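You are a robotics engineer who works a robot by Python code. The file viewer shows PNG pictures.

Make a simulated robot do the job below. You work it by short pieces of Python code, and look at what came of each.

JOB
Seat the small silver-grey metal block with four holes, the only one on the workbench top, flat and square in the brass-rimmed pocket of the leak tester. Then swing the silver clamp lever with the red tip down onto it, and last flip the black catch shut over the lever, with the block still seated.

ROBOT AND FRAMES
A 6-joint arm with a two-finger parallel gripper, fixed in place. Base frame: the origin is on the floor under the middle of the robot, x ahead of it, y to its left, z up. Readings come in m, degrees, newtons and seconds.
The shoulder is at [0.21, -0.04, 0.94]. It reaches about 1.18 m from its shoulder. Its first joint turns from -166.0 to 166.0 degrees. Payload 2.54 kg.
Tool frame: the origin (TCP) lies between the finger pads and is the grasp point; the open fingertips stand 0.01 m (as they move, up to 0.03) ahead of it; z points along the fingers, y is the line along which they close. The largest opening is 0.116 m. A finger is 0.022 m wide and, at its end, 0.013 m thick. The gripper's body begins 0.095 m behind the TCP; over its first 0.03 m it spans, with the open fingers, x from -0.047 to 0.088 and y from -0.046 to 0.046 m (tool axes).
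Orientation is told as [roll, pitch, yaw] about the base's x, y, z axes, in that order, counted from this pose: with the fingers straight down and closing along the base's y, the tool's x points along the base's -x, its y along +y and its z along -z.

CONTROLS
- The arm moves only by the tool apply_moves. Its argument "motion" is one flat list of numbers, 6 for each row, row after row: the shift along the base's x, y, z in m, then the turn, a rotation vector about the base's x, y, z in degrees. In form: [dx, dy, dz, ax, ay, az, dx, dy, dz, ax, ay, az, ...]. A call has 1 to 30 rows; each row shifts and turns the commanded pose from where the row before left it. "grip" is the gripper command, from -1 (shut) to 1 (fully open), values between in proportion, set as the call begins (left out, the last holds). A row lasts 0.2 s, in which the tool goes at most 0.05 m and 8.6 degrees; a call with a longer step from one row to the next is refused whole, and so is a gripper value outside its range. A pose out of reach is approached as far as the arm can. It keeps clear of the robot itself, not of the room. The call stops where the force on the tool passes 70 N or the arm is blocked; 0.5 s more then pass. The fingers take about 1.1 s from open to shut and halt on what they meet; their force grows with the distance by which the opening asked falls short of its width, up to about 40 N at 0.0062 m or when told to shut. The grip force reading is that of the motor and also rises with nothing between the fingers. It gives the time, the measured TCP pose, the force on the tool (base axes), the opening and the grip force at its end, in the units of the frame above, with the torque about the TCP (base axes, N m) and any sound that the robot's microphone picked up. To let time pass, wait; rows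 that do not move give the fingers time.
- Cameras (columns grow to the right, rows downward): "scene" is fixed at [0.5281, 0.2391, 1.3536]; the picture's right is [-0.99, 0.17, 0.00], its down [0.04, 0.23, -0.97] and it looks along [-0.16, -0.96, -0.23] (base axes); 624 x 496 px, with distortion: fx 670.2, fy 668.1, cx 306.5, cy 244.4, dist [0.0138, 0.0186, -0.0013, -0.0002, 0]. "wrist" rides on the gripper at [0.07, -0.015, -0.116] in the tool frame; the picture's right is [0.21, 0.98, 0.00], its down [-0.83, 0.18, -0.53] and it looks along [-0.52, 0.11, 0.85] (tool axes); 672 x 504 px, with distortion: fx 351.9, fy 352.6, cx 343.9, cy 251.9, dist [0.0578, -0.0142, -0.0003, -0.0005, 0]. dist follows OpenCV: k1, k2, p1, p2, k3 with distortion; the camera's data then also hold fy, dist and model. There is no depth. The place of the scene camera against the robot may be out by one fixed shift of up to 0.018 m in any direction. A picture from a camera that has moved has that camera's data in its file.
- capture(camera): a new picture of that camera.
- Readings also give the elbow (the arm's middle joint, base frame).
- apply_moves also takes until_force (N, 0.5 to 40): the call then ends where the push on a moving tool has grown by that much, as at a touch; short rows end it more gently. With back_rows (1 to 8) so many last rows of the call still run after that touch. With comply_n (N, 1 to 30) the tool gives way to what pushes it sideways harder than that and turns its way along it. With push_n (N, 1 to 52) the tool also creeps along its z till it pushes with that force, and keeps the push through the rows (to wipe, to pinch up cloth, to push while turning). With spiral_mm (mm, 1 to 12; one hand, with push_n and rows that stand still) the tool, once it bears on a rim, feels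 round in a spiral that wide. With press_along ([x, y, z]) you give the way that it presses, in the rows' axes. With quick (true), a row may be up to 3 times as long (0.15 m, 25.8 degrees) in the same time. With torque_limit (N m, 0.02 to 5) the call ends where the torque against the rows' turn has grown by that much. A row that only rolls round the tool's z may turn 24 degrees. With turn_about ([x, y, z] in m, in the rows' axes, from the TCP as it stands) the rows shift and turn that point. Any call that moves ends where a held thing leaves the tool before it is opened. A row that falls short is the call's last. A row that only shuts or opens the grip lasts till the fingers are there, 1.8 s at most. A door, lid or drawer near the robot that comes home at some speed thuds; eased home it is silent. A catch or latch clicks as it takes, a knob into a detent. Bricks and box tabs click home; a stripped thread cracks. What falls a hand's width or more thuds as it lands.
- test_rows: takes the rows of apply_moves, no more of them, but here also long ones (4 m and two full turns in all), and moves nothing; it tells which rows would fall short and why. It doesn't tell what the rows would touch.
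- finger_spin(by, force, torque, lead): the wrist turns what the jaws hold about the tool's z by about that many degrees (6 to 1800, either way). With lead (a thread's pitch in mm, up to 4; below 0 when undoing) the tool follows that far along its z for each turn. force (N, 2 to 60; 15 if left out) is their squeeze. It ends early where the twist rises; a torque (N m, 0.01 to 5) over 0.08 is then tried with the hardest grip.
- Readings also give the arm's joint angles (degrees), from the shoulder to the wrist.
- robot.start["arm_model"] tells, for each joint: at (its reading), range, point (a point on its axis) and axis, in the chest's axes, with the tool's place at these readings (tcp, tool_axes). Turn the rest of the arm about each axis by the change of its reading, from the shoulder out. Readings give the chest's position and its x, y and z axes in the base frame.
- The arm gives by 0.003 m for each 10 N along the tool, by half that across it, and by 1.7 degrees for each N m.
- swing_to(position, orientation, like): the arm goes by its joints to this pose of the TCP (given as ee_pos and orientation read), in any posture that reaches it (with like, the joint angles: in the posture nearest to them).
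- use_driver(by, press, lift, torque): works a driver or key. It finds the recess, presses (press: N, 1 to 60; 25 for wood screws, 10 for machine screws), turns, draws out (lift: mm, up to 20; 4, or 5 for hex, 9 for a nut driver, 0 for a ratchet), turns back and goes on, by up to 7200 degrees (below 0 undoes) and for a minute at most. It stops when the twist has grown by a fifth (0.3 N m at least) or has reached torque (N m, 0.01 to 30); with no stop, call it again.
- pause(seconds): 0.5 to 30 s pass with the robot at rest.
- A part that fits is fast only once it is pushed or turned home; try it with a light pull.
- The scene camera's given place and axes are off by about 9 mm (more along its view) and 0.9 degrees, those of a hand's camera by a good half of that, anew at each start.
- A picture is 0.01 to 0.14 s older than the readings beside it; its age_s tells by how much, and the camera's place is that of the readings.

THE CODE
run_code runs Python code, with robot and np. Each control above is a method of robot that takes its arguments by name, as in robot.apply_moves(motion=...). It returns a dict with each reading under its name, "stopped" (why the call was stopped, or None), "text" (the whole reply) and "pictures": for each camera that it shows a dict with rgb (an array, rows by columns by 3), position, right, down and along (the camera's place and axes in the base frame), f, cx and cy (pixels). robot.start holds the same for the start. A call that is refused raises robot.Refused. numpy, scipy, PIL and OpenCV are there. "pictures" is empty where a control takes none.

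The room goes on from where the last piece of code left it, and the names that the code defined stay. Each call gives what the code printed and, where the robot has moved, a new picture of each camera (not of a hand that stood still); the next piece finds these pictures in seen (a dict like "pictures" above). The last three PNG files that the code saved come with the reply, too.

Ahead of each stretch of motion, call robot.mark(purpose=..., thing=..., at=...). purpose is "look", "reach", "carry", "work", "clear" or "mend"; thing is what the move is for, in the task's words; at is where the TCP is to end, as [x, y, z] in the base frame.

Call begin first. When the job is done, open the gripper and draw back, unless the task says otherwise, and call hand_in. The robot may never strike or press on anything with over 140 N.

Request:
begin()

```text
The code runs in /workdir/runs/start0.
time_s: 0.0
ee_pos: [0.2386, -0.3445, 1.2613]
orientation: [-0.1, 0.1, -0.2]
wrist_force: [-0.3, 0.1, -0.4]
wrist_torque: [-0.03, 0.0, 0.03]
width: 0.1159
grasp_force: 0.1
joint angles: [84.8, -20.9, 0.0, 67.3, 0.0, 90.0, -84.8]
elbow: [0.1975, 0.1199, 1.355]
chest position: [0.2119, 0.0007, 0.9398]
chest axes: [[1.0, 0.0, -0.0004], [0.0, 1.0, 0.0005], [0.0004, -0.0005, 1.0]]
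at 0 s; pictures: scene, wrist
```

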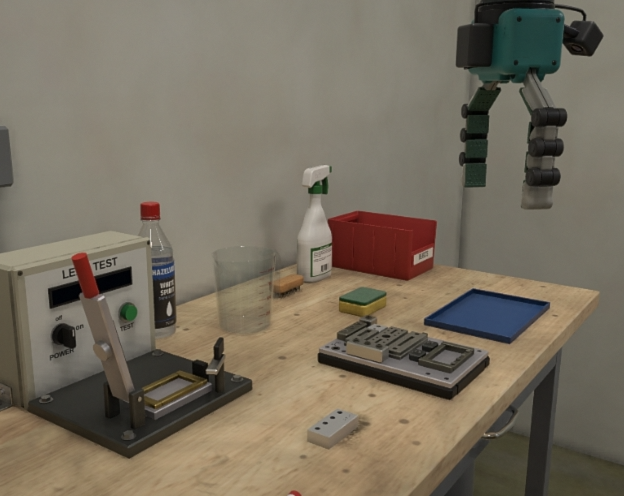

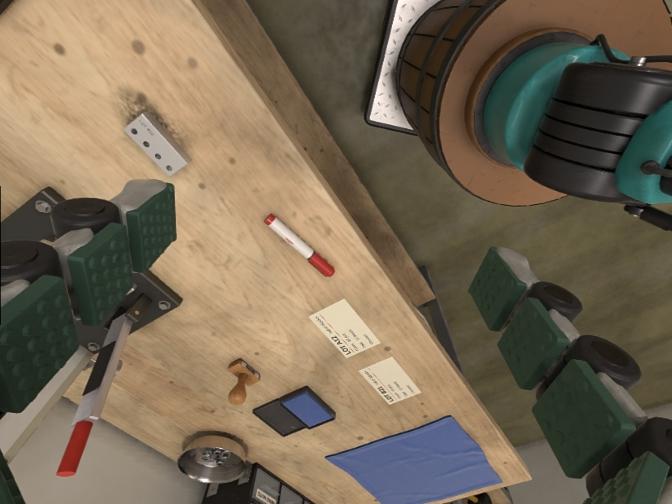

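```python
import cv2, json
from PIL import Image
s=robot.start
for k,v in s.items():
    if k!='pictures': print(k,v)
for c,p in s['pictures'].items():
    print(c,{k:v for k,v in p.items() if k!='rgb'})
def crop(p,box,sc,name):
    im=Image.fromarray(p['rgb']).crop(box)
    im=im.resize((im.width*sc,im.height*sc),Image.BICUBIC); im.save(name)
crop(s['pictures']['scene'],(0,220,280,470),4,'a.png')
crop(s['pictures']['scene'],(280,390,380,470),8,'b.png')
crop(s['pictures']['wrist'],(0,80,260,500),3,'c.png')
```

```text
stopped None
text time_s: 0.0
ee_pos: [0.2386, -0.3445, 1.2613]
orientation: [-0.1, 0.1, -0.2]
wrist_force: [-0.3, 0.1, -0.4]
wrist_torque: [-0.03, 0.0, 0.03]
width: 0.1159
grasp_force: 0.1
joint angles: [84.8, -20.9, 0.0, 67.3, 0.0, 90.0, -84.8]
elbow: [0.1975, 0.1199, 1.355]
chest position: [0.2119, 0.0007, 0.9398]
chest axes: [[1.0, 0.0, -0.0004], [0.0, 1.0, 0.0005], [0.0004, -0.0005, 1.0]]
time_s 0.0
ee_pos [0.2386, -0.3445, 1.2613]
orientation [-0.1, 0.1, -0.2]
wrist_force [-0.3, 0.1, -0.4]
wrist_torque [-0.03, 0.0, 0.03]
width 0.1159
grasp_force 0.1
joint angles [84.8, -20.9, 0.0, 67.3, 0.0, 90.0, -84.8]
elbow [0.1975, 0.1199, 1.355]
chest position [0.2119, 0.0007, 0.9398]
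chest axes [[1.0, 0.0, -0.0004], [0.0, 1.0, 0.0005], [0.0004, -0.0005, 1.0]]
arm_model {'at': [84.81, -20.88, 0.0, 67.29, -0.04, 89.97, -84.8], 'range': [[-164.0, 164.0], [-52.0, 84.0], [0.0, 0.0], [28.0, 167.0], [-164.0, 164.0], [-115.0, 115.0], [-172.0, 172.0]], 'point': [[-0.0003, -0.0396, -0.1592], [-0.0004, -0.0395, 0.0008], [-0.0048, 0.008, 0.1256], [-0.0149, 0.1187, 0.4167], [0.0179, -0.2439, 0.5693], [0.027, -0.3435, 0.5693], [0.0269, -0.3436, 0.5043]], 'axis': [[0.0004, -0.0005, -1.0], [0.0, 0.0, 0.0], [0.0, 0.0, 0.0], [0.0, 0.0, 0.0], [0.0904, -0.9959, 0.0005], [0.9959, 0.0904, -0.0003], [-0.0002, -0.0011, -1.0]], 'slides': [False, False, False, False, False, False, False], 'tcp': [0.0269, -0.3438, 0.3243], 'tool_axes': [[-1.0, 0.0003, 0.0002], [0.0003, 1.0, -0.0011], [-0.0002, -0.0011, -1.0]]}
scene {'position': array([0.5281, 0.2391, 1.3536]), 'right': array([-0.9859,  0.1675,  0.    ]), 'down': array([ 0.0393,  0.2316, -0.972 ]), 'along': array([-0.1628, -0.9583, -0.2349]), 'f': 670.2, 'cx': 306.5, 'cy': 244.4, 'fy': 668.1, 'dist': array([ 0.0138,  0.0186, -0.0013, -0.0002,  0.    ]), 'model': 'radial', 'age_s': 0.097}
wrist {'position': array([ 0.1688, -0.3609,  1.3785]), 'right': array([-0.2155,  0.9765,  0.0021]), 'down': array([0.8269, 0.1814, 0.5324]), 'along': array([ 0.5195,  0.1165, -0.8465]), 'f': 351.9, 'cx': 343.9, 'cy': 251.9, 'fy': 352.6, 'dist': array([ 0.0578, -0.0142, -0.0003, -0.0005,  0.    ]), 'model': 'radial', 'age_s': 0.02}
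at 0 s; pictures: a.png, b.png, c.png
```

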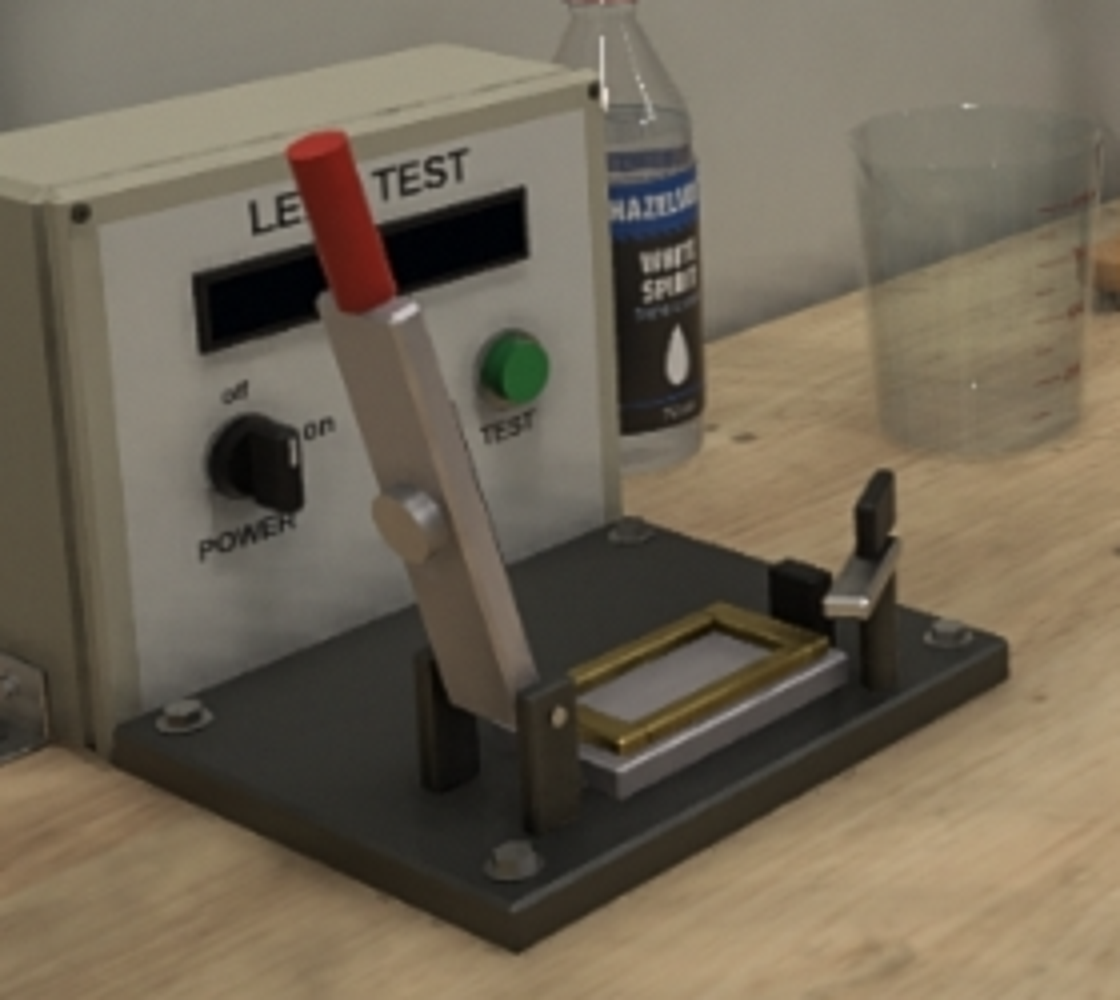

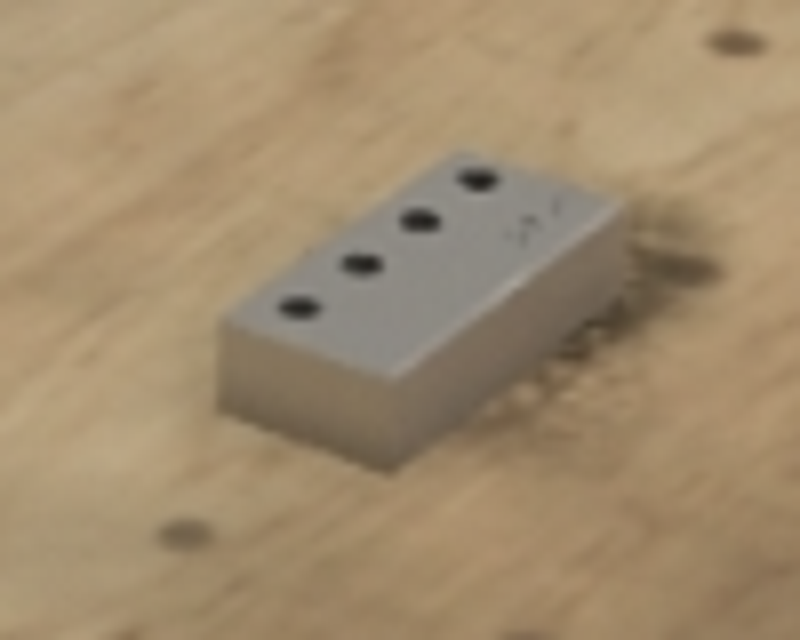

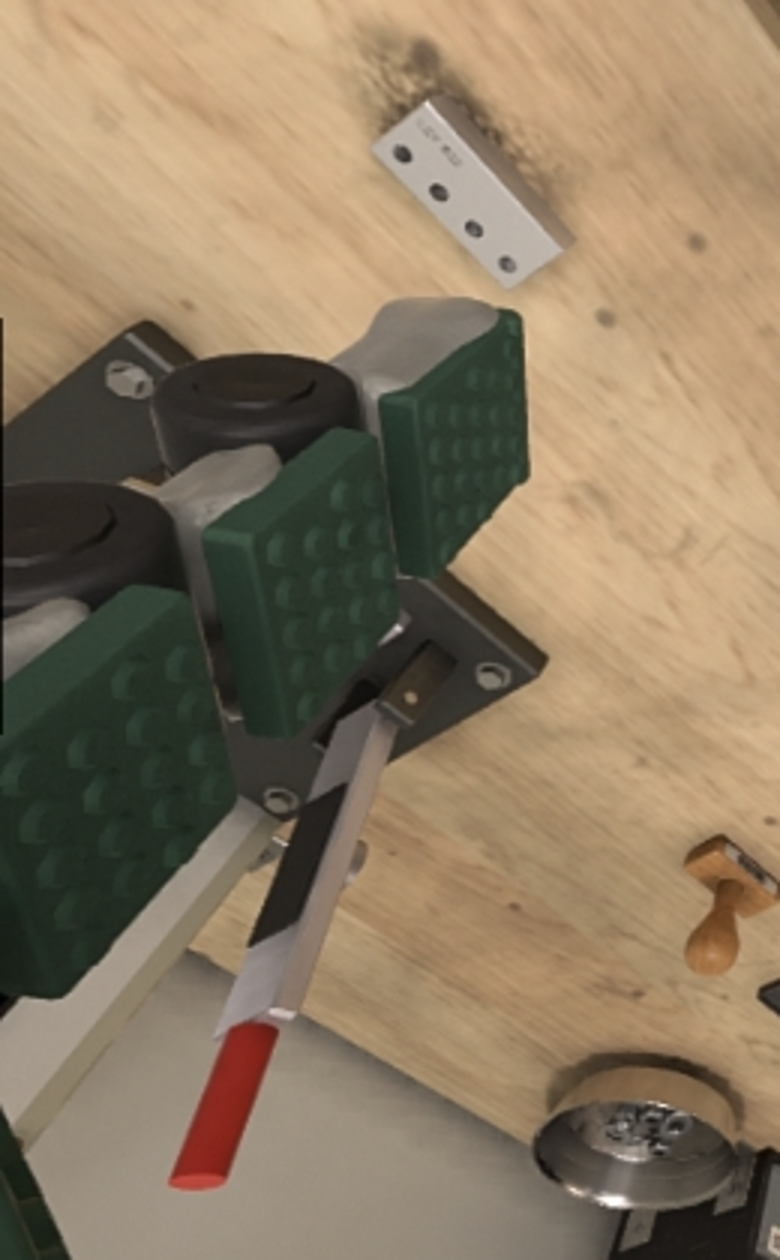

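```python
from scipy.spatial.transform import Rotation as Rot
from scipy.optimize import least_squares
np.set_printoptions(precision=4,suppress=True,linewidth=150)
def Kof(p): return np.array([[p['f'],0,p['cx']],[0,p['fy'],p['cy']],[0,0,1.]])
def Rof(p):
    M=np.array([p['right'],p['down'],p['along']]).T
    u,_,vt=np.linalg.svd(M); return u@vt
def ray(p,uv):
    n=cv2.undistortPoints(np.array([[uv]],float),Kof(p),np.array(p['dist'],float))[0,0]
    d=Rof(p)@np.array([n[0],n[1],1]); return np.array(p['position'],float),d/np.linalg.norm(d)
def proj(p,X):
    X=np.atleast_2d(np.array(X,float)); Xc=(X-p['position'])@Rof(p)
    return cv2.projectPoints(Xc,np.zeros(3),np.zeros(3),Kof(p),np.array(p['dist'],float))[0][:,0]
def tri(*obs):
    A=np.zeros((3,3));b=np.zeros(3);rs=[ray(p,uv) for p,uv in obs]
    for o,d in rs:
        M=np.eye(3)-np.outer(d,d);A+=M;b+=M@o
    X=np.linalg.solve(A,b)
    return X,[round(float(np.linalg.norm(np.cross(X-o,d))),4) for o,d in rs]
def onz(p,uv,z):
    o,d=ray(p,uv); return o+d*(z-o[2])/d[2]
S0=s['pictures']['scene'];W0=s['pictures']['wrist']
def cv(uv,x0,y0,sc): return (x0+(uv[0]+.5)/sc-.5,y0+(uv[1]+.5)/sc-.5)
A=lambda u,v:cv((u,v),0,220,4);B=lambda u,v:cv((u,v),280,390,8);C=lambda u,v:cv((u,v),0,80,3)
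pts={'h1':(B(477,180),C(402,153)),'h2':(B(420,220),C(438,192)),'h3':(B(361,264),C(473,229)),'h4':(B(299,307),C(507,264)),
'c1':(B(462,148),C(373,148)),'c2':(B(626,202),C(429,100)),'c3':(B(394,379),C(564,247)),'c4':(B(220,319),C(508,289)),
'knot':(B(185,535),C(605,317)),
'scrA':(A(513,855),C(492,677)),'scrB':(A(948,629),C(127,380)),'scrC':(A(183,711),C(280,801)),'pin':(A(559,716),C(411,697)),'tip':(A(317,146),C(196,1181)),'platec':(A(516,908),C(540,672))}
for k,(a,b) in pts.items(): print(k,*tri((S0,a),(W0,b)))
```

```text
h1 [ 0.3391 -0.5988  0.9037] [0.0002, 0.0002]
h2 [ 0.3523 -0.5851  0.9044] [0.0, 0.0]
h3 [ 0.3655 -0.5715  0.9047] [0.0001, 0.0001]
h4 [ 0.3785 -0.5577  0.9052] [0.0001, 0.0001]
c1 [ 0.3395 -0.6099  0.9042] [0.0001, 0.0001]
c2 [ 0.3148 -0.5863  0.9034] [0.0008, 0.0008]
c3 [ 0.3664 -0.5341  0.9034] [0.001, 0.001]
c4 [ 0.3915 -0.5587  0.9035] [0.0003, 0.0003]
knot [ 0.4036 -0.5213  0.887 ] [0.0003, 0.0003]
scrA [ 0.624  -0.5721  0.913 ] [0.0003, 0.0003]
scrB [ 0.4739 -0.728   0.909 ] [0.0003, 0.0003]
scrC [ 0.7494 -0.6974  0.913 ] [0.0005, 0.0005]
pin [ 0.6096 -0.5959  0.9496] [0.0011, 0.0011]
tip [ 0.6683 -0.579   1.1525] [0.003, 0.003]
platec [ 0.6212 -0.5489  0.9068] [0.0, 0.0]
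at 0 s; pictures: none, as the robot has not moved
```

```python
ims=[robot.capture(camera='scene')['pictures']['scene'] for i in range(8)]
Sa=dict(ims[0]); Sa['rgb']=np.mean([i['rgb'].astype(float) for i in ims],0).round().astype(np.uint8)
def crop(p,box,sc,name,g=1.0):
    a=(255*(p['rgb']/255.)**g).astype(np.uint8)
    im=Image.fromarray(a).crop(box)
    im=im.resize((im.width*sc,im.height*sc),Image.LANCZOS); im.save(name)
crop(Sa,(95,325,245,445),8,'a.png',0.7)
crop(Sa,(180,330,240,400),14,'b.png',0.6)
crop(Sa,(440,0,624,230),4,'c.png',0.7)
```

```text
at 0 s; pictures: a.png, b.png, c.png
```

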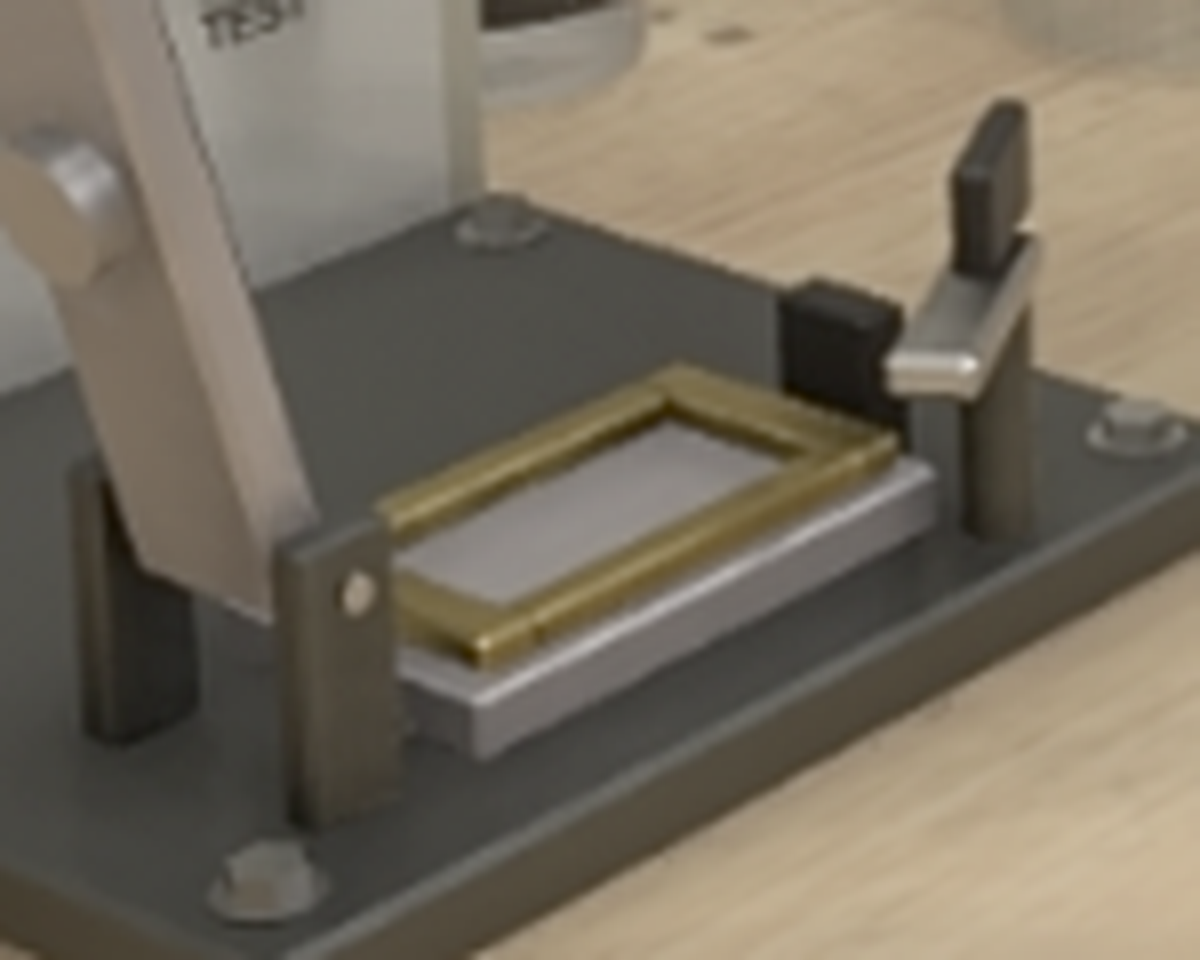

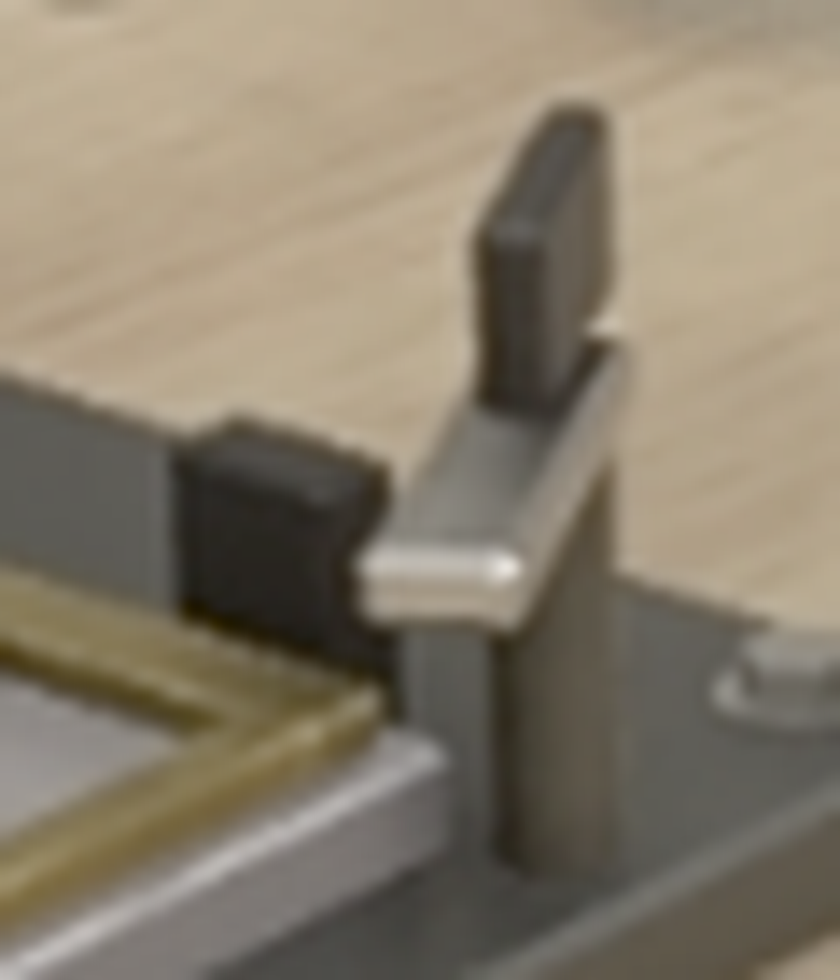

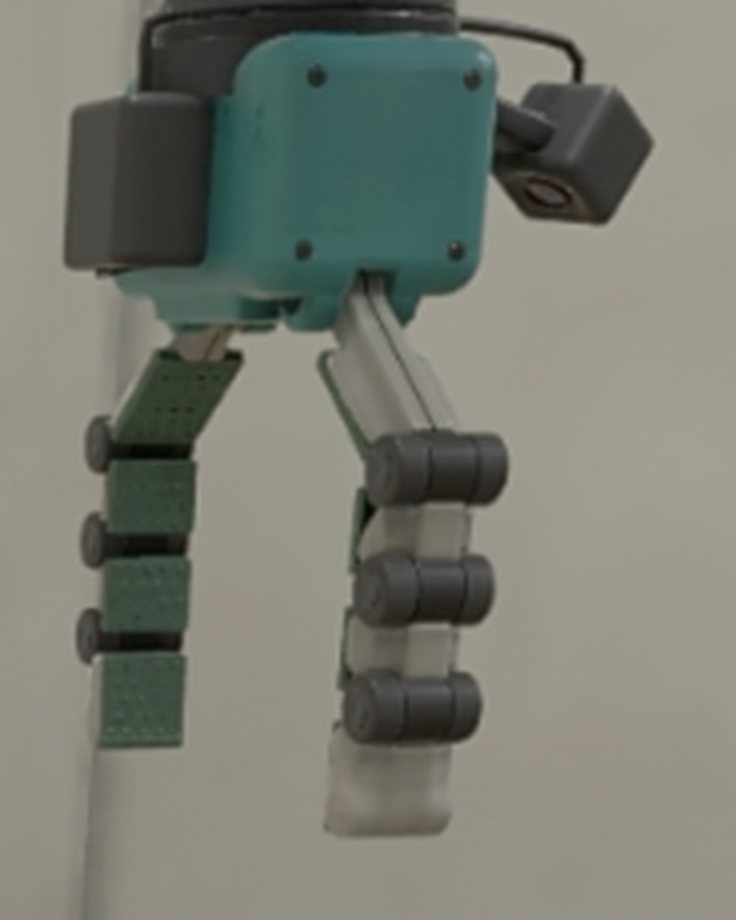

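```python
th=np.radians(46);U=np.array([np.cos(th),np.sin(th),0]);V=np.array([np.sin(th),-np.cos(th),0]);Z=np.array([0,0,1.])
uvz=lambda X:np.array([X@U,X@V,X[2]])
D=lambda u,v:cv((u,v),95,325,8)
for k,uv,z in [('nestbot',(483,760),.905),('nestbot2',(938,522),.903),('rim_near',(483,640),.92),('rim_r',(895,435),.919),('rim_far',(678,362),.919),('postbase',(1000,530),.903),('cheek1',(318,830),.905),('cheek1b',(402,795),.905),('cheek2',(120,745),.905),('bartip',(930,360),.955),('fin1',(970,172),.975),('fin2',(1010,102),.975)]:
    X=onz(Sa,D(*uv),z);print(k,X,uvz(X))
# finger tips (open) from the two cameras
E=lambda u,v:cv((u,v),440,0,4)
print(tri((S0,E(183,745)),(W0,C(520,312))),tri((S0,E(100,745)),(W0,C(529,478))))
R0=np.diag([-1.,1,-1])
def Rtool(o): return Rot.from_euler('xyz',o,degrees=True).as_matrix()@R0
print(robot.test_rows(motion=[0.353-.2386,-.572+.3445,1.03-1.2613,0,0,45.7])['text'])
```

```text
nestbot [ 0.5924 -0.6181  0.905 ] [-0.0331  0.8554  0.905 ]
nestbot2 [ 0.5129 -0.7011  0.903 ] [-0.148  0.856  0.903]
rim_near [ 0.5923 -0.6328  0.92  ] [-0.0437  0.8656  0.92  ]
rim_r [ 0.5203 -0.7062  0.919 ] [-0.1466  0.8648  0.919 ]
rim_far [ 0.5609 -0.7466  0.919 ] [-0.1474  0.9222  0.919 ]
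postbase [ 0.5016 -0.6957  0.903 ] [-0.152   0.8441  0.903 ]
cheek1 [ 0.6182 -0.5984  0.905 ] [-0.001   0.8603  0.905 ]
cheek1b [ 0.6052 -0.608   0.905 ] [-0.017   0.8577  0.905 ]
cheek2 [ 0.6539 -0.6341  0.905 ] [-0.0019  0.9109  0.905 ]
bartip [ 0.514  -0.6583  0.955 ] [-0.1165  0.827   0.955 ]
fin1 [ 0.5049 -0.6961  0.975 ] [-0.15    0.8468  0.975 ]
fin2 [ 0.4961 -0.7301  0.975 ] [-0.1806  0.864   0.975 ]
(array([ 0.2303, -0.4121,  1.2499]), [0.0015, 0.0015]) (array([ 0.2537, -0.4112,  1.2511]), [0.0019, 0.0019])
every row is in reach
at 0 s; pictures: scene, wrist
```

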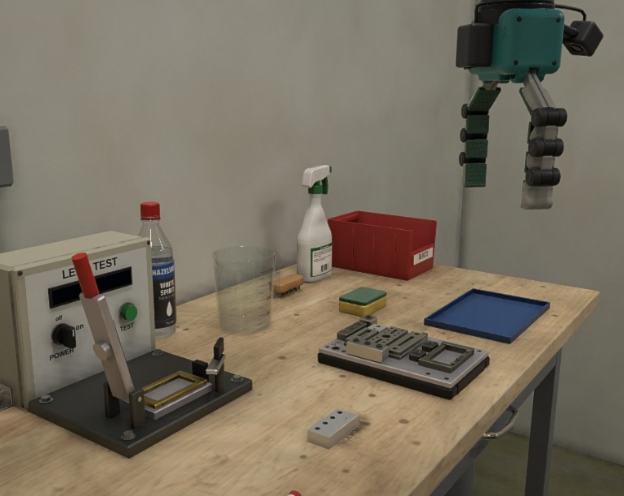

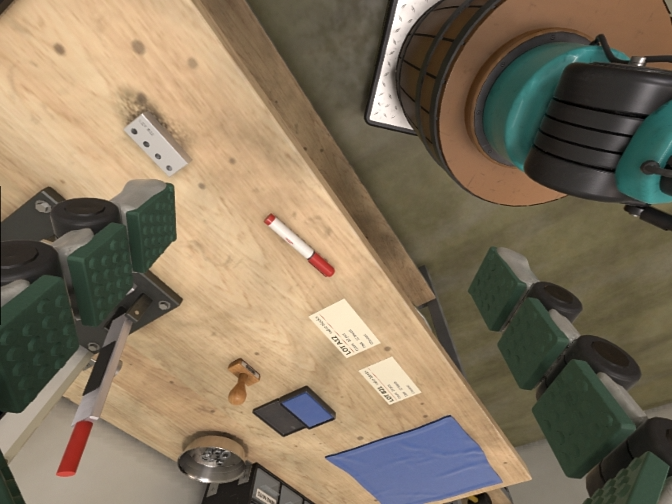

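```python
cmd={'p':np.array(s['ee_pos']),'R':Rot.from_euler('xyz',s['orientation'],degrees=True)}
log=[]
def rows_to(p,o=None,step=.04,astep=7.,n=None,frm=None):
    p0,Rr0=(cmd['p'],cmd['R']) if frm is None else frm
    R1=Rr0 if o is None else (o if isinstance(o,Rot) else Rot.from_euler('xyz',o,degrees=True))
    d=np.array(p,float)-p0; rv=(R1*Rr0.inv()).as_rotvec(degrees=True)
    if n is None: n=max(1,int(np.ceil(max(np.linalg.norm(d)/step,np.linalg.norm(rv)/astep))))
    return [np.r_[d/n,rv/n] for i in range(n)],(np.array(p,float),R1)
def run(rows,**kw):
    r=robot.apply_moves(motion=[float(x) for x in np.ravel(rows)],**kw)
    for row in rows:
        cmd['p']=cmd['p']+np.array(row[:3]); cmd['R']=Rot.from_rotvec(row[3:],degrees=True)*cmd['R']
    if r['stopped']:
        cmd['p']=np.array(r['ee_pos']);cmd['R']=Rot.from_euler('xyz',r['orientation'],degrees=True)
    log.append(r);print(r['text']);return r
gw=lambda w:2*w/.116-1
robot.mark(purpose='reach',thing='silver-grey metal block',at=[.353,-.572,.92])
rows,_=rows_to([.350,-.566,1.11],[0,0,45.5])
r1=run(rows,grip=gw(.06))
print(r1['pictures'].keys())
```

```text
time_s: 2.8
ee_pos: [0.3495, -0.5666, 1.1129]
orientation: [0.2, -0.3, 45.7]
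wrist_force: [-0.1, -1.0, 0.1]
wrist_torque: [-0.02, 0.02, -0.01]
width: 0.0595
grasp_force: 0.0
joint angles: [75.2, 6.6, 0.0, 93.2, 0.2, 90.3, -120.9]
elbow: [0.222, -0.0892, 1.383]
joints allow a turn about the tool's z of: [290.0, -50.0]
chest position: [0.2113, -0.0023, 0.9392]
chest axes: [[1.0, 0.0, -0.0005], [0.0, 1.0, 0.0015], [0.0005, -0.0015, 1.0]]
dict_keys([])
at 3 s; pictures: scene, wrist
```

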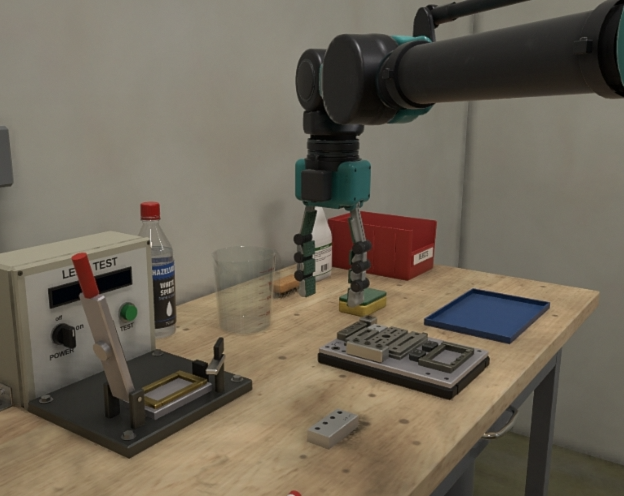

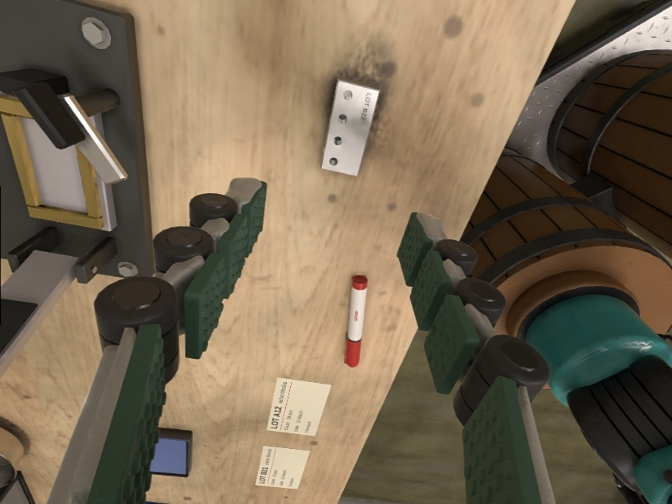

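```python
def avg(cam,n=6):
    rs=[robot.capture(camera=cam) for i in range(n)]
    ims=[r['pictures'][cam] for r in rs]
    p=dict(ims[-1]); p['rgb']=np.mean([i['rgb'].astype(float) for i in ims],0).round().astype(np.uint8)
    p['read']={k:v for k,v in rs[-1].items() if k!='pictures'}
    return p
W1=avg('wrist');S1=avg('scene')
print({k:v for k,v in W1.items() if k!='rgb'})
print({k:v for k,v in seen['wrist'].items() if k!='rgb'})
crop(W1,(0,0,170,300),4,'a.png',0.8)
crop(W1,(220,60,460,300),5,'b.png')
crop(S1,(270,190,400,330),7,'c.png',.8)
```

```text
{'position': array([ 0.3132, -0.6296,  1.2279]), 'right': array([-0.8486,  0.5291,  0.0034]), 'down': array([0.4467, 0.7129, 0.5406]), 'along': array([ 0.2835,  0.4603, -0.8413]), 'f': 351.9, 'cx': 343.9, 'cy': 251.9, 'fy': 352.6, 'dist': array([ 0.0578, -0.0142, -0.0003, -0.0005,  0.    ]), 'model': 'radial', 'age_s': 0.029, 'read': {'stopped': None, 'text': 'taken', 'taken': ''}}
{'position': array([ 0.3132, -0.6296,  1.2279]), 'right': array([-0.8486,  0.5291,  0.0034]), 'down': array([0.4467, 0.7129, 0.5406]), 'along': array([ 0.2835,  0.4603, -0.8413]), 'f': 351.9, 'cx': 343.9, 'cy': 251.9, 'fy': 352.6, 'dist': array([ 0.0578, -0.0142, -0.0003, -0.0005,  0.    ]), 'model': 'radial', 'age_s': 0.029}
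at 3 s; pictures: a.png, b.png, c.png
```

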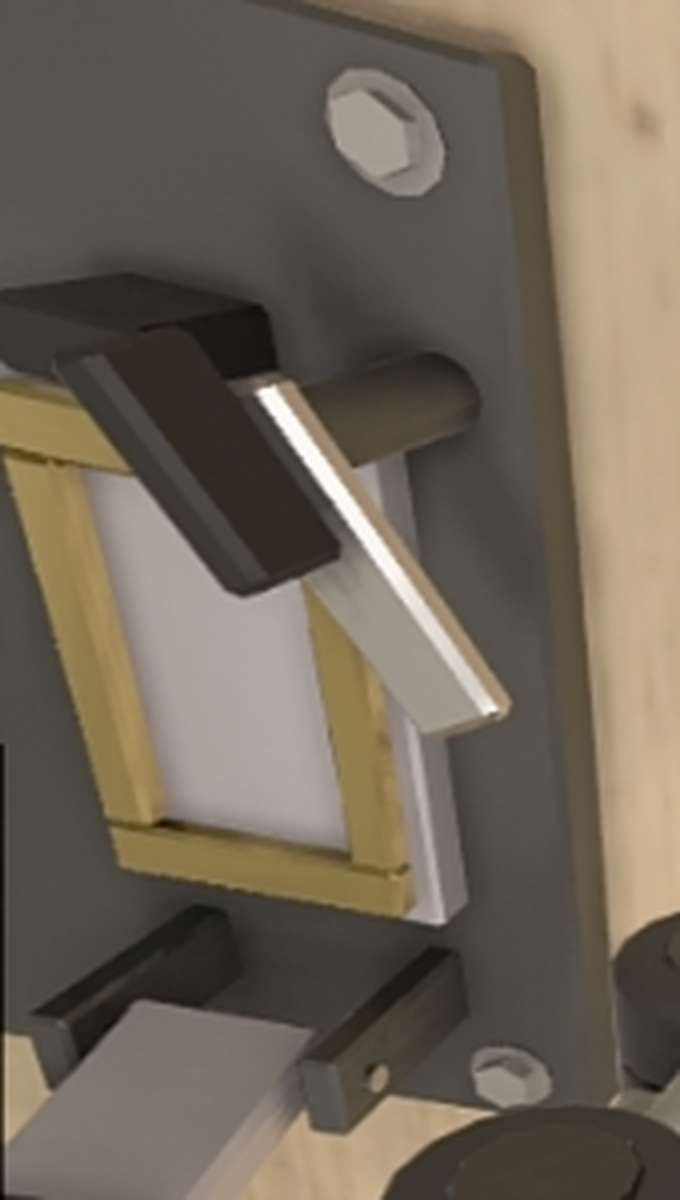

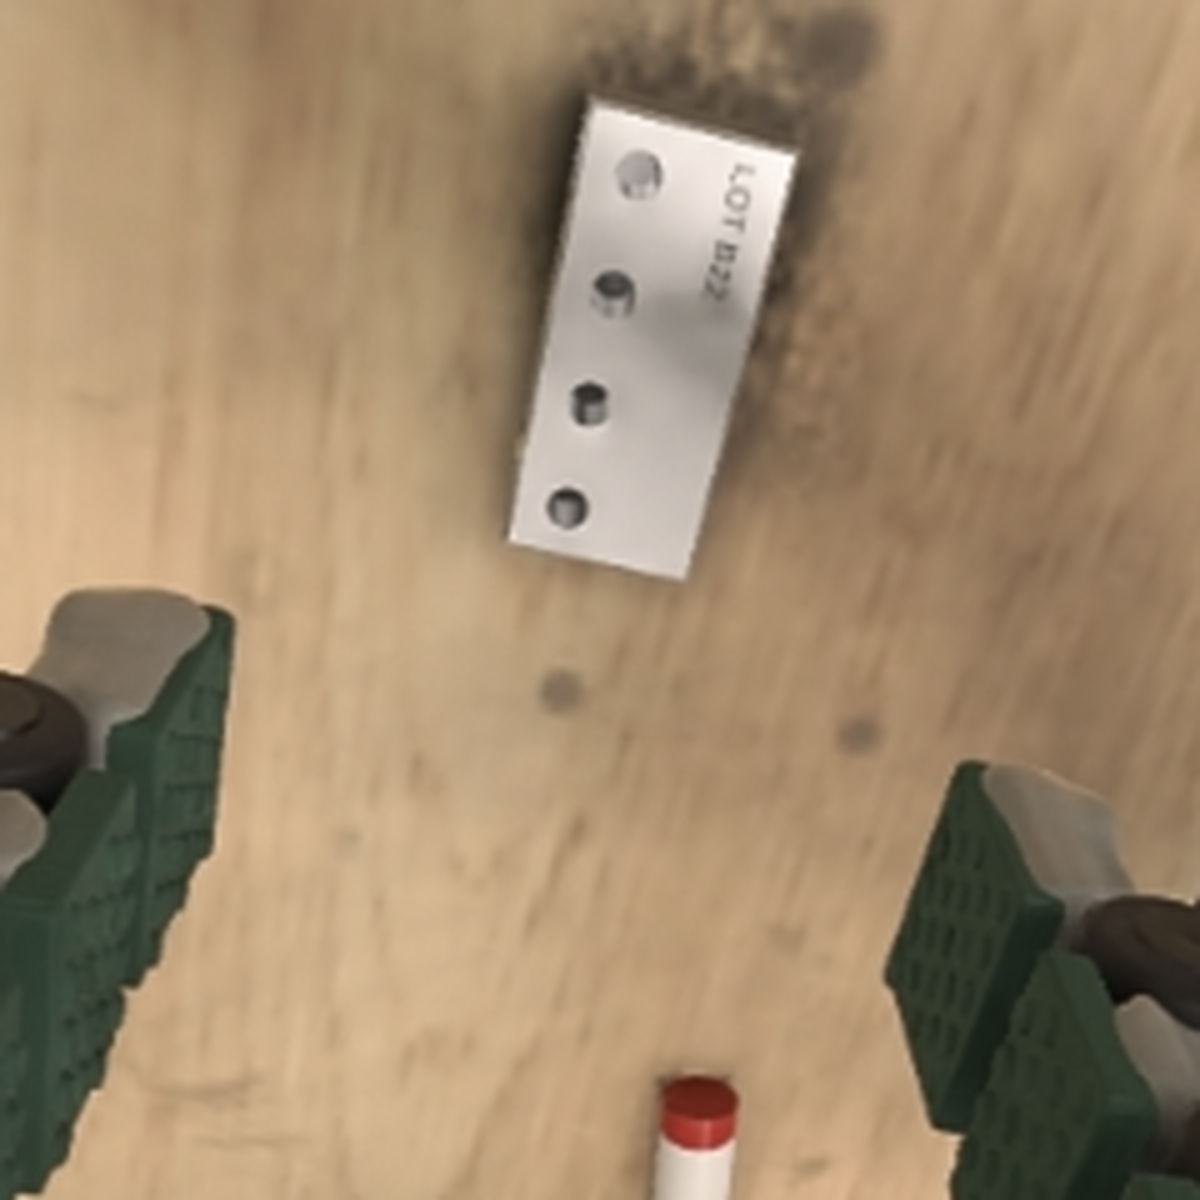

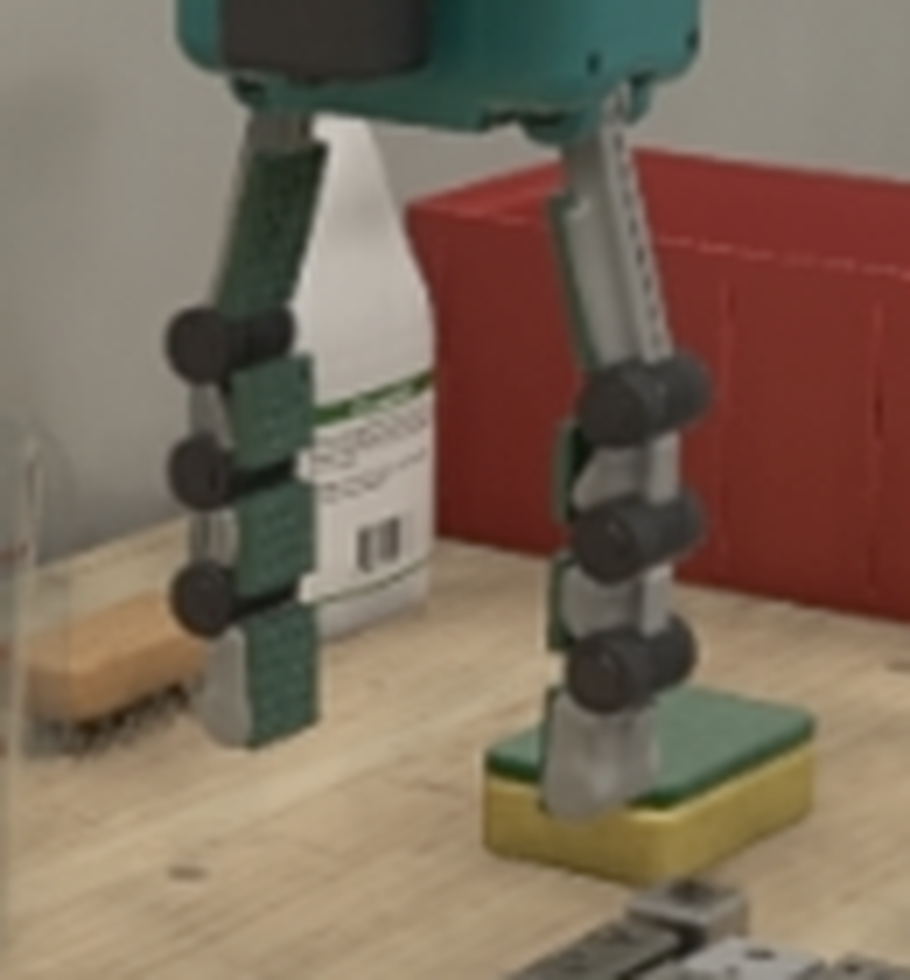

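```python
crop(W0,(100,20,340,300),4,'a.png')
crop(W0,(290,220,560,420),4,'b.png')
crop(W1,(230,260,400,504),4,'c.png')
```

```text
at 3 s; pictures: a.png, b.png, c.png
```

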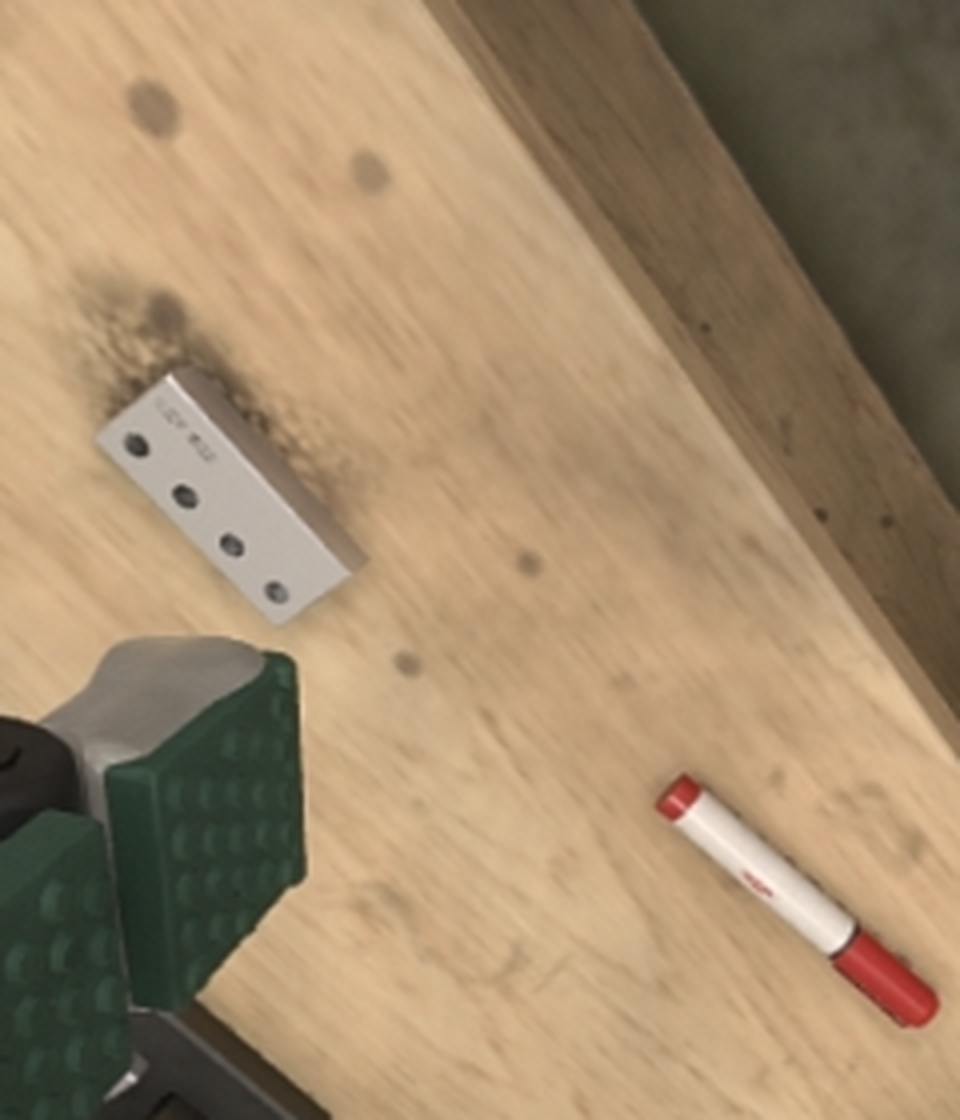

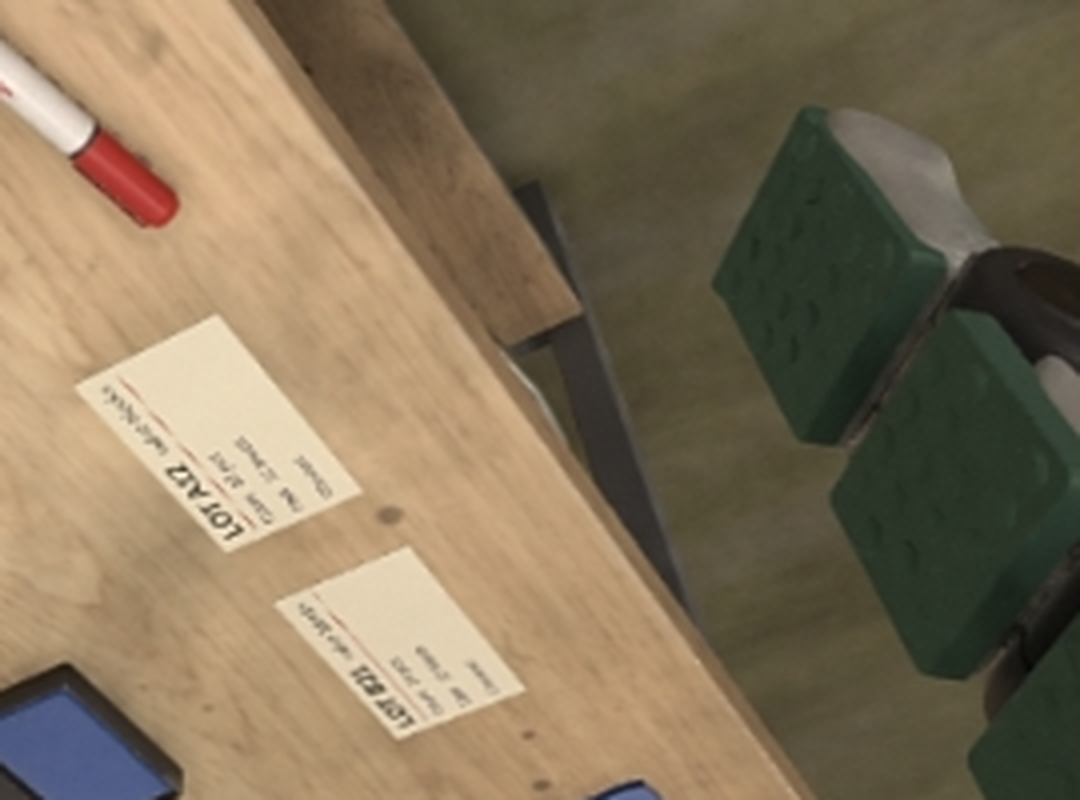

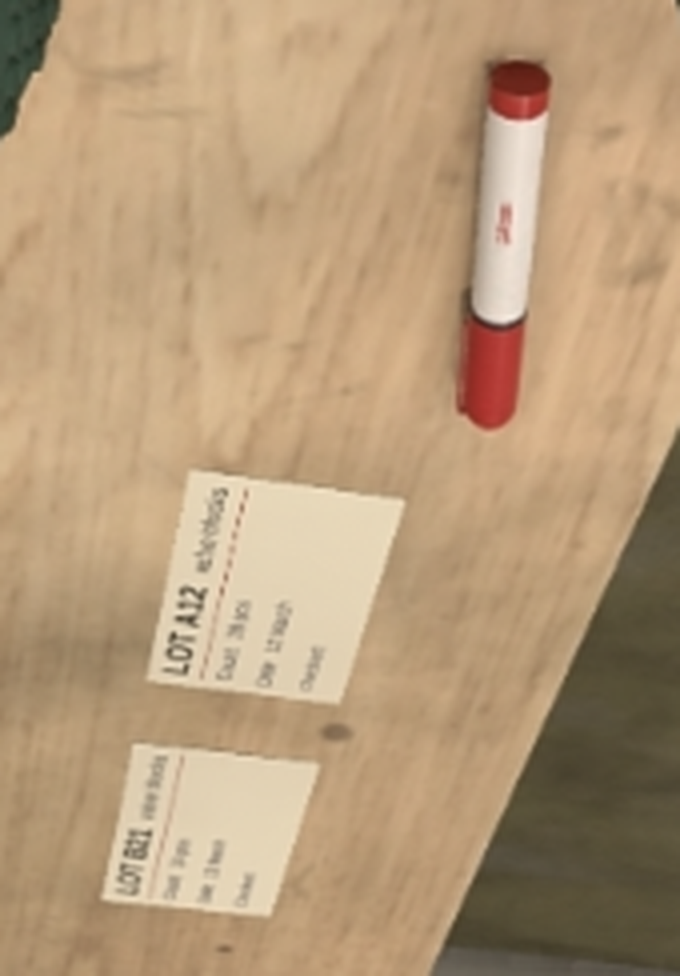

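```python
views={'W0':(W0,np.array(s['ee_pos']),Rtool(s['orientation'])),'W1':(W1,np.array(r1['ee_pos']),Rtool(r1['orientation']))}
for k,(p,t,Rt) in views.items(): print(k,Rt.T@(p['position']-t),(Rt.T@Rof(p)).T.ravel())
Rtc=views['W0'][2].T@Rof(W0)
F=lambda u,v:cv((u,v),100,20,4);G=lambda u,v:cv((u,v),290,220,4);H=lambda u,v:cv((u,v),230,260,4)
I=lambda u,v:cv((u,v),0,0,4);J=lambda u,v:cv((u,v),220,60,5);Kk=lambda u,v:cv((u,v),270,190,7)
obs={
'h1':{'S':B(477,180),'W0':F(136,445),'W1':J(640,173)},
'h2':{'S':B(420,220),'W0':F(185,496),'W1':J(613,293)},
'h3':{'S':B(361,264),'W0':F(232,545),'W1':J(589,403)},
'h4':{'S':B(299,307),'W0':F(277,592),'W1':J(567,507)},
'c1':{'S':B(462,148),'W0':F(96,438),'W1':J(591,97)},
'c2':{'S':B(626,202),'W0':F(171,373),'W1':J(799,152)},
'c3':{'S':B(394,379),'W0':F(353,572),'W1':J(686,580)},
'c4':{'S':B(220,319),'W0':F(278,626),'W1':J(508,541)},
'b3':{'S':B(391,475),'W0':F(368,561)},
'k1':{'S':B(185,535),'W0':F(407,663),'W1':J(561,691)},
'k2':{'W0':F(528,563),'W1':J(858,734)},
'k3':{'W0':F(153,108),'W1':(452.5,27.5)},
'k4':{'W0':F(368,172),'W1':(477,100)},
'k5':{'W0':G(389,515),'W1':H(336,732)},
'l1':{'W0':G(75,387),'W1':H(190,469)},'l2':{'W0':G(217,314),'W1':H(406,499)},'l3':{'W0':G(362,491),'W1':H(340,704)},'l4':{'W0':G(228,553),'W1':H(146,682)},
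'l5':{'W0':G(275,603),'W1':H(134,743)},'l6':{'W0':G(408,546),'W1':H(320,762)},'l7':{'W0':G(526,691),'W1':H(270,917)},'l8':{'W0':G(399,740),'W1':H(101,901)},
'scrA':{'S':D(270,860),'W0':C(492,679),'W1':I(502,1083)},
'scrB':{'S':D(1138,410),'W0':C(123,382),'W1':I(368,133)},
'scrC':{'S':A(183,708),'W0':C(278,803)},
'pin':{'S':D(357,593),'W0':C(411,697),'W1':I(378,1079)},
'tip':{'S':A(317,146),'W0':C(196,1181)},
'rimn':{'S':D(483,640),'W1':I(397,917)},
}
# fingertip corners: (view of tool pose, camera, sx, sy, uv)
fobs=[('W0','W0',1,-1,F(294,657)),('W0','W0',-1,-1,F(306,878)),('W0','W0',1,1,G(803,106)),('W0','W0',-1,1,G(711,287)),
('W0','S',1,-1,E(183,746)),('W0','S',-1,-1,E(100,746)),
('W1','W1',1,-1,J(235,612)),('W1','W1',-1,-1,J(215,853)),('W1','W1',1,1,J(960,762)),('W1','W1',-1,1,J(884,972)),
('W1','S',1,-1,Kk(318,722)),('W1','S',-1,-1,Kk(254,749))]
flat=['k1','k2','k3','k4','k5','l1','l2','l3','l4','l5','l6','l7','l8','b3']
def camc(name,x,dv=None):
    if name=='S': p=S0;c=x[6:12]
    else: p=views[name][0];c=x[:6]
    return corr(p,c)
def corr(p,c):
    R=Rof(p);q=dict(p);q['position']=np.array(p['position'])+R@c[:3];R2=R@Rot.from_rotvec(c[3:]).as_matrix()
    q['right'],q['down'],q['along']=R2.T;return q
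def ba(verbose=True):
    names=list(obs);fv=sorted({f[0] for f in fobs})
    x0=np.r_[np.zeros(12),.011,np.ravel([[.04,.015] for k in fv]),np.ravel([tri(*[(camc(v,np.zeros(12)),uv) for v,uv in obs[n].items()])[0] for n in names])]
    o=13+2*len(fv)
    def res(x,lab=None):
        cams={v:camc(v,x) for v in list(views)+['S']};r=[x[:3]/.003,x[3:6]/np.radians(.4),x[6:9]/.009,x[9:12]/np.radians(.7),[(x[12]-.011)/.0005]]
        P=x[o:].reshape(-1,3)
        for v in cams:
            idx=[i for i,n in enumerate(names) if v in obs[n]]
            if not idx: continue
            e=proj(cams[v],P[idx])-np.array([obs[names[i]][v] for i in idx]);r.append(e.ravel()/.4)
            if lab is not None: lab+= [(v,names[i],ee) for i,ee in zip(idx,e)]
        for tv,c,sx,sy,uv in fobs:
            j=13+2*fv.index(tv);X=views[tv][1]+views[tv][2]@np.array([sx*x[12],sy*x[j],x[j+1]])
            e=proj(cams[c],X)[0]-uv;r.append(e/1.0)
            if lab is not None: lab.append((c,(tv,sx,sy),e))
        zz=np.array([P[names.index(n),2] for n in flat]);r.append((zz-zz.mean())/.0007)
        return np.concatenate(r)
    sol=least_squares(res,x0,loss='soft_l1',x_scale=.01);x=sol.x;lab=[];res(x,lab)
    print('wrist',x[:3],np.degrees(x[3:6]),'scene',x[6:9],np.degrees(x[9:12]),'fing',fv,x[12:o],'cost',sol.cost)
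    print([l for l in lab if np.linalg.norm(l[2])>1])
    P=dict(zip(names,x[o:].reshape(-1,3)))
    if verbose:
        for n in names: print(n,P[n],uvz(P[n]))
    return x,P
xc,P=ba()
```

```text
W0 [ 0.0699 -0.0168 -0.117 ] [ 0.2189  0.9757 -0.0034 -0.8253  0.1833 -0.5341 -0.5206  0.1198  0.8454]
W1 [ 0.0698 -0.0176 -0.1154] [ 0.214   0.9768 -0.0012 -0.825   0.1801 -0.5356 -0.523   0.1156  0.8444]
wrist [0.0046 0.0021 0.0023] [-0.1316 -0.0126  0.1999] scene [ 0.0058 -0.015   0.0039] [-0.2803  0.1713 -0.3548] fing ['W0', 'W1'] [ 0.011   0.058  -0.0013  0.0303  0.0182] cost 30.57292985816725
[('W0', ('W0', -1, -1), array([-1.3568,  0.0055])), ('W0', ('W0', 1, 1), array([-1.549 ,  0.3279])), ('W0', ('W0', -1, 1), array([-1.6928, -0.4589])), ('W1', ('W1', 1, -1), array([ 1.6338, -0.2946])), ('W1', ('W1', 1, 1), array([ 3.1088, -0.98  ])), ('W1', ('W1', -1, 1), array([2.6784, 0.6012])), ('S', ('W1', 1, -1), array([ 1.764 , -0.8886])), ('S', ('W1', -1, -1), array([ 1.4414, -0.575 ]))]
h1 [ 0.3328 -0.5817  0.9248] [-0.1873  0.6435  0.9248]
h2 [ 0.3457 -0.5689  0.925 ] [-0.1691  0.6439  0.925 ]
h3 [ 0.3585 -0.5562  0.9248] [-0.1511  0.6442  0.9248]
h4 [ 0.3713 -0.5434  0.9251] [-0.133   0.6445  0.9251]
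c1 [ 0.3335 -0.5943  0.9238] [-0.1959  0.6527  0.9238]
c2 [ 0.3098 -0.5706  0.924 ] [-0.1953  0.6193  0.924 ]
c3 [ 0.3603 -0.5204  0.9238] [-0.1241  0.6207  0.9238]
c4 [ 0.3837 -0.5437  0.924 ] [-0.1246  0.6537  0.924 ]
b3 [ 0.3609 -0.5204  0.9078] [-0.1236  0.6211  0.9078]
k1 [ 0.3957 -0.5086  0.9073] [-0.091   0.6379  0.9073]
k2 [ 0.3506 -0.4694  0.9078] [-0.0941  0.5782  0.9078]
k3 [ 0.243  -0.5754  0.908 ] [-0.2451  0.5746  0.908 ]
k4 [ 0.245  -0.5176  0.9083] [-0.2021  0.5358  0.9083]
k5 [ 0.6551 -0.1649  0.9081] [0.3364 0.5858 0.9081]
l1 [ 0.6064 -0.3242  0.9078] [0.1881 0.6614 0.9078]
l2 [ 0.5522 -0.2709  0.9081] [0.1887 0.5854 0.9081]
l3 [ 0.642  -0.1814  0.9084] [0.3154 0.5878 0.9084]
l4 [ 0.6972 -0.234   0.9081] [0.316  0.6641 0.9081]
l5 [ 0.7276 -0.2034  0.908 ] [0.3592 0.6647 0.908 ]
l6 [ 0.6733 -0.1503  0.9081] [0.3596 0.5887 0.9081]
l7 [ 0.7643 -0.0598  0.9083] [0.4879 0.5913 0.9083]
l8 [ 0.8189 -0.113   0.9081] [0.4876 0.6676 0.9081]
scrA [ 0.6107 -0.5609  0.9306] [0.0207 0.8289 0.9306]
scrB [ 0.4639 -0.7084  0.9294] [-0.1873  0.8258  0.9294]
scrC [ 0.7338 -0.683   0.929 ] [0.0184 1.0023 0.929 ]
pin [ 0.5972 -0.5834  0.9648] [-0.0048  0.8349  0.9648]
tip [ 0.6554 -0.5686  1.1617] [0.0462 0.8665 1.1617]
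rimn [ 0.5796 -0.6066  0.9433] [-0.0338  0.8383  0.9433]
at 3 s; pictures: none, as the robot has not moved
```

```python
robot.mark(purpose='reach',thing='silver-grey metal block',at=[.347,-.557,.935])
rows,_=rows_to([.347,-.5575,.985],[0,0,45.0],step=.03)
r2=run(rows)
W2=avg('wrist');S2=avg('scene')
crop(W2,(220,60,460,300),5,'b.png')
crop(S2,(270,320,400,460),7,'c.png',.8)
print(W2['position'],Rtool(r2['orientation']).T@(W2['position']-r2['ee_pos']))
```

```text
time_s: 4.3
ee_pos: [0.3455, -0.5577, 0.987]
orientation: [0.0, 0.1, 45.3]
wrist_force: [-0.6, 0.4, 0.3]
wrist_torque: [-0.01, 0.01, -0.03]
width: 0.0595
grasp_force: 0.1
joint angles: [75.3, 8.6, 0.0, 111.7, -0.1, 89.8, -120.5]
elbow: [0.2273, -0.1072, 1.3793]
joints allow a turn about the tool's z of: [290.0, -50.0]
chest position: [0.2113, -0.0023, 0.9392]
chest axes: [[1.0, 0.0, -0.0005], [0.0, 1.0, 0.0015], [0.0005, -0.0015, 1.0]]
[ 0.3071 -0.6185  1.1035] [ 0.0704 -0.0155 -0.1164]
at 4 s; pictures: scene, wrist, b.png, c.png
```

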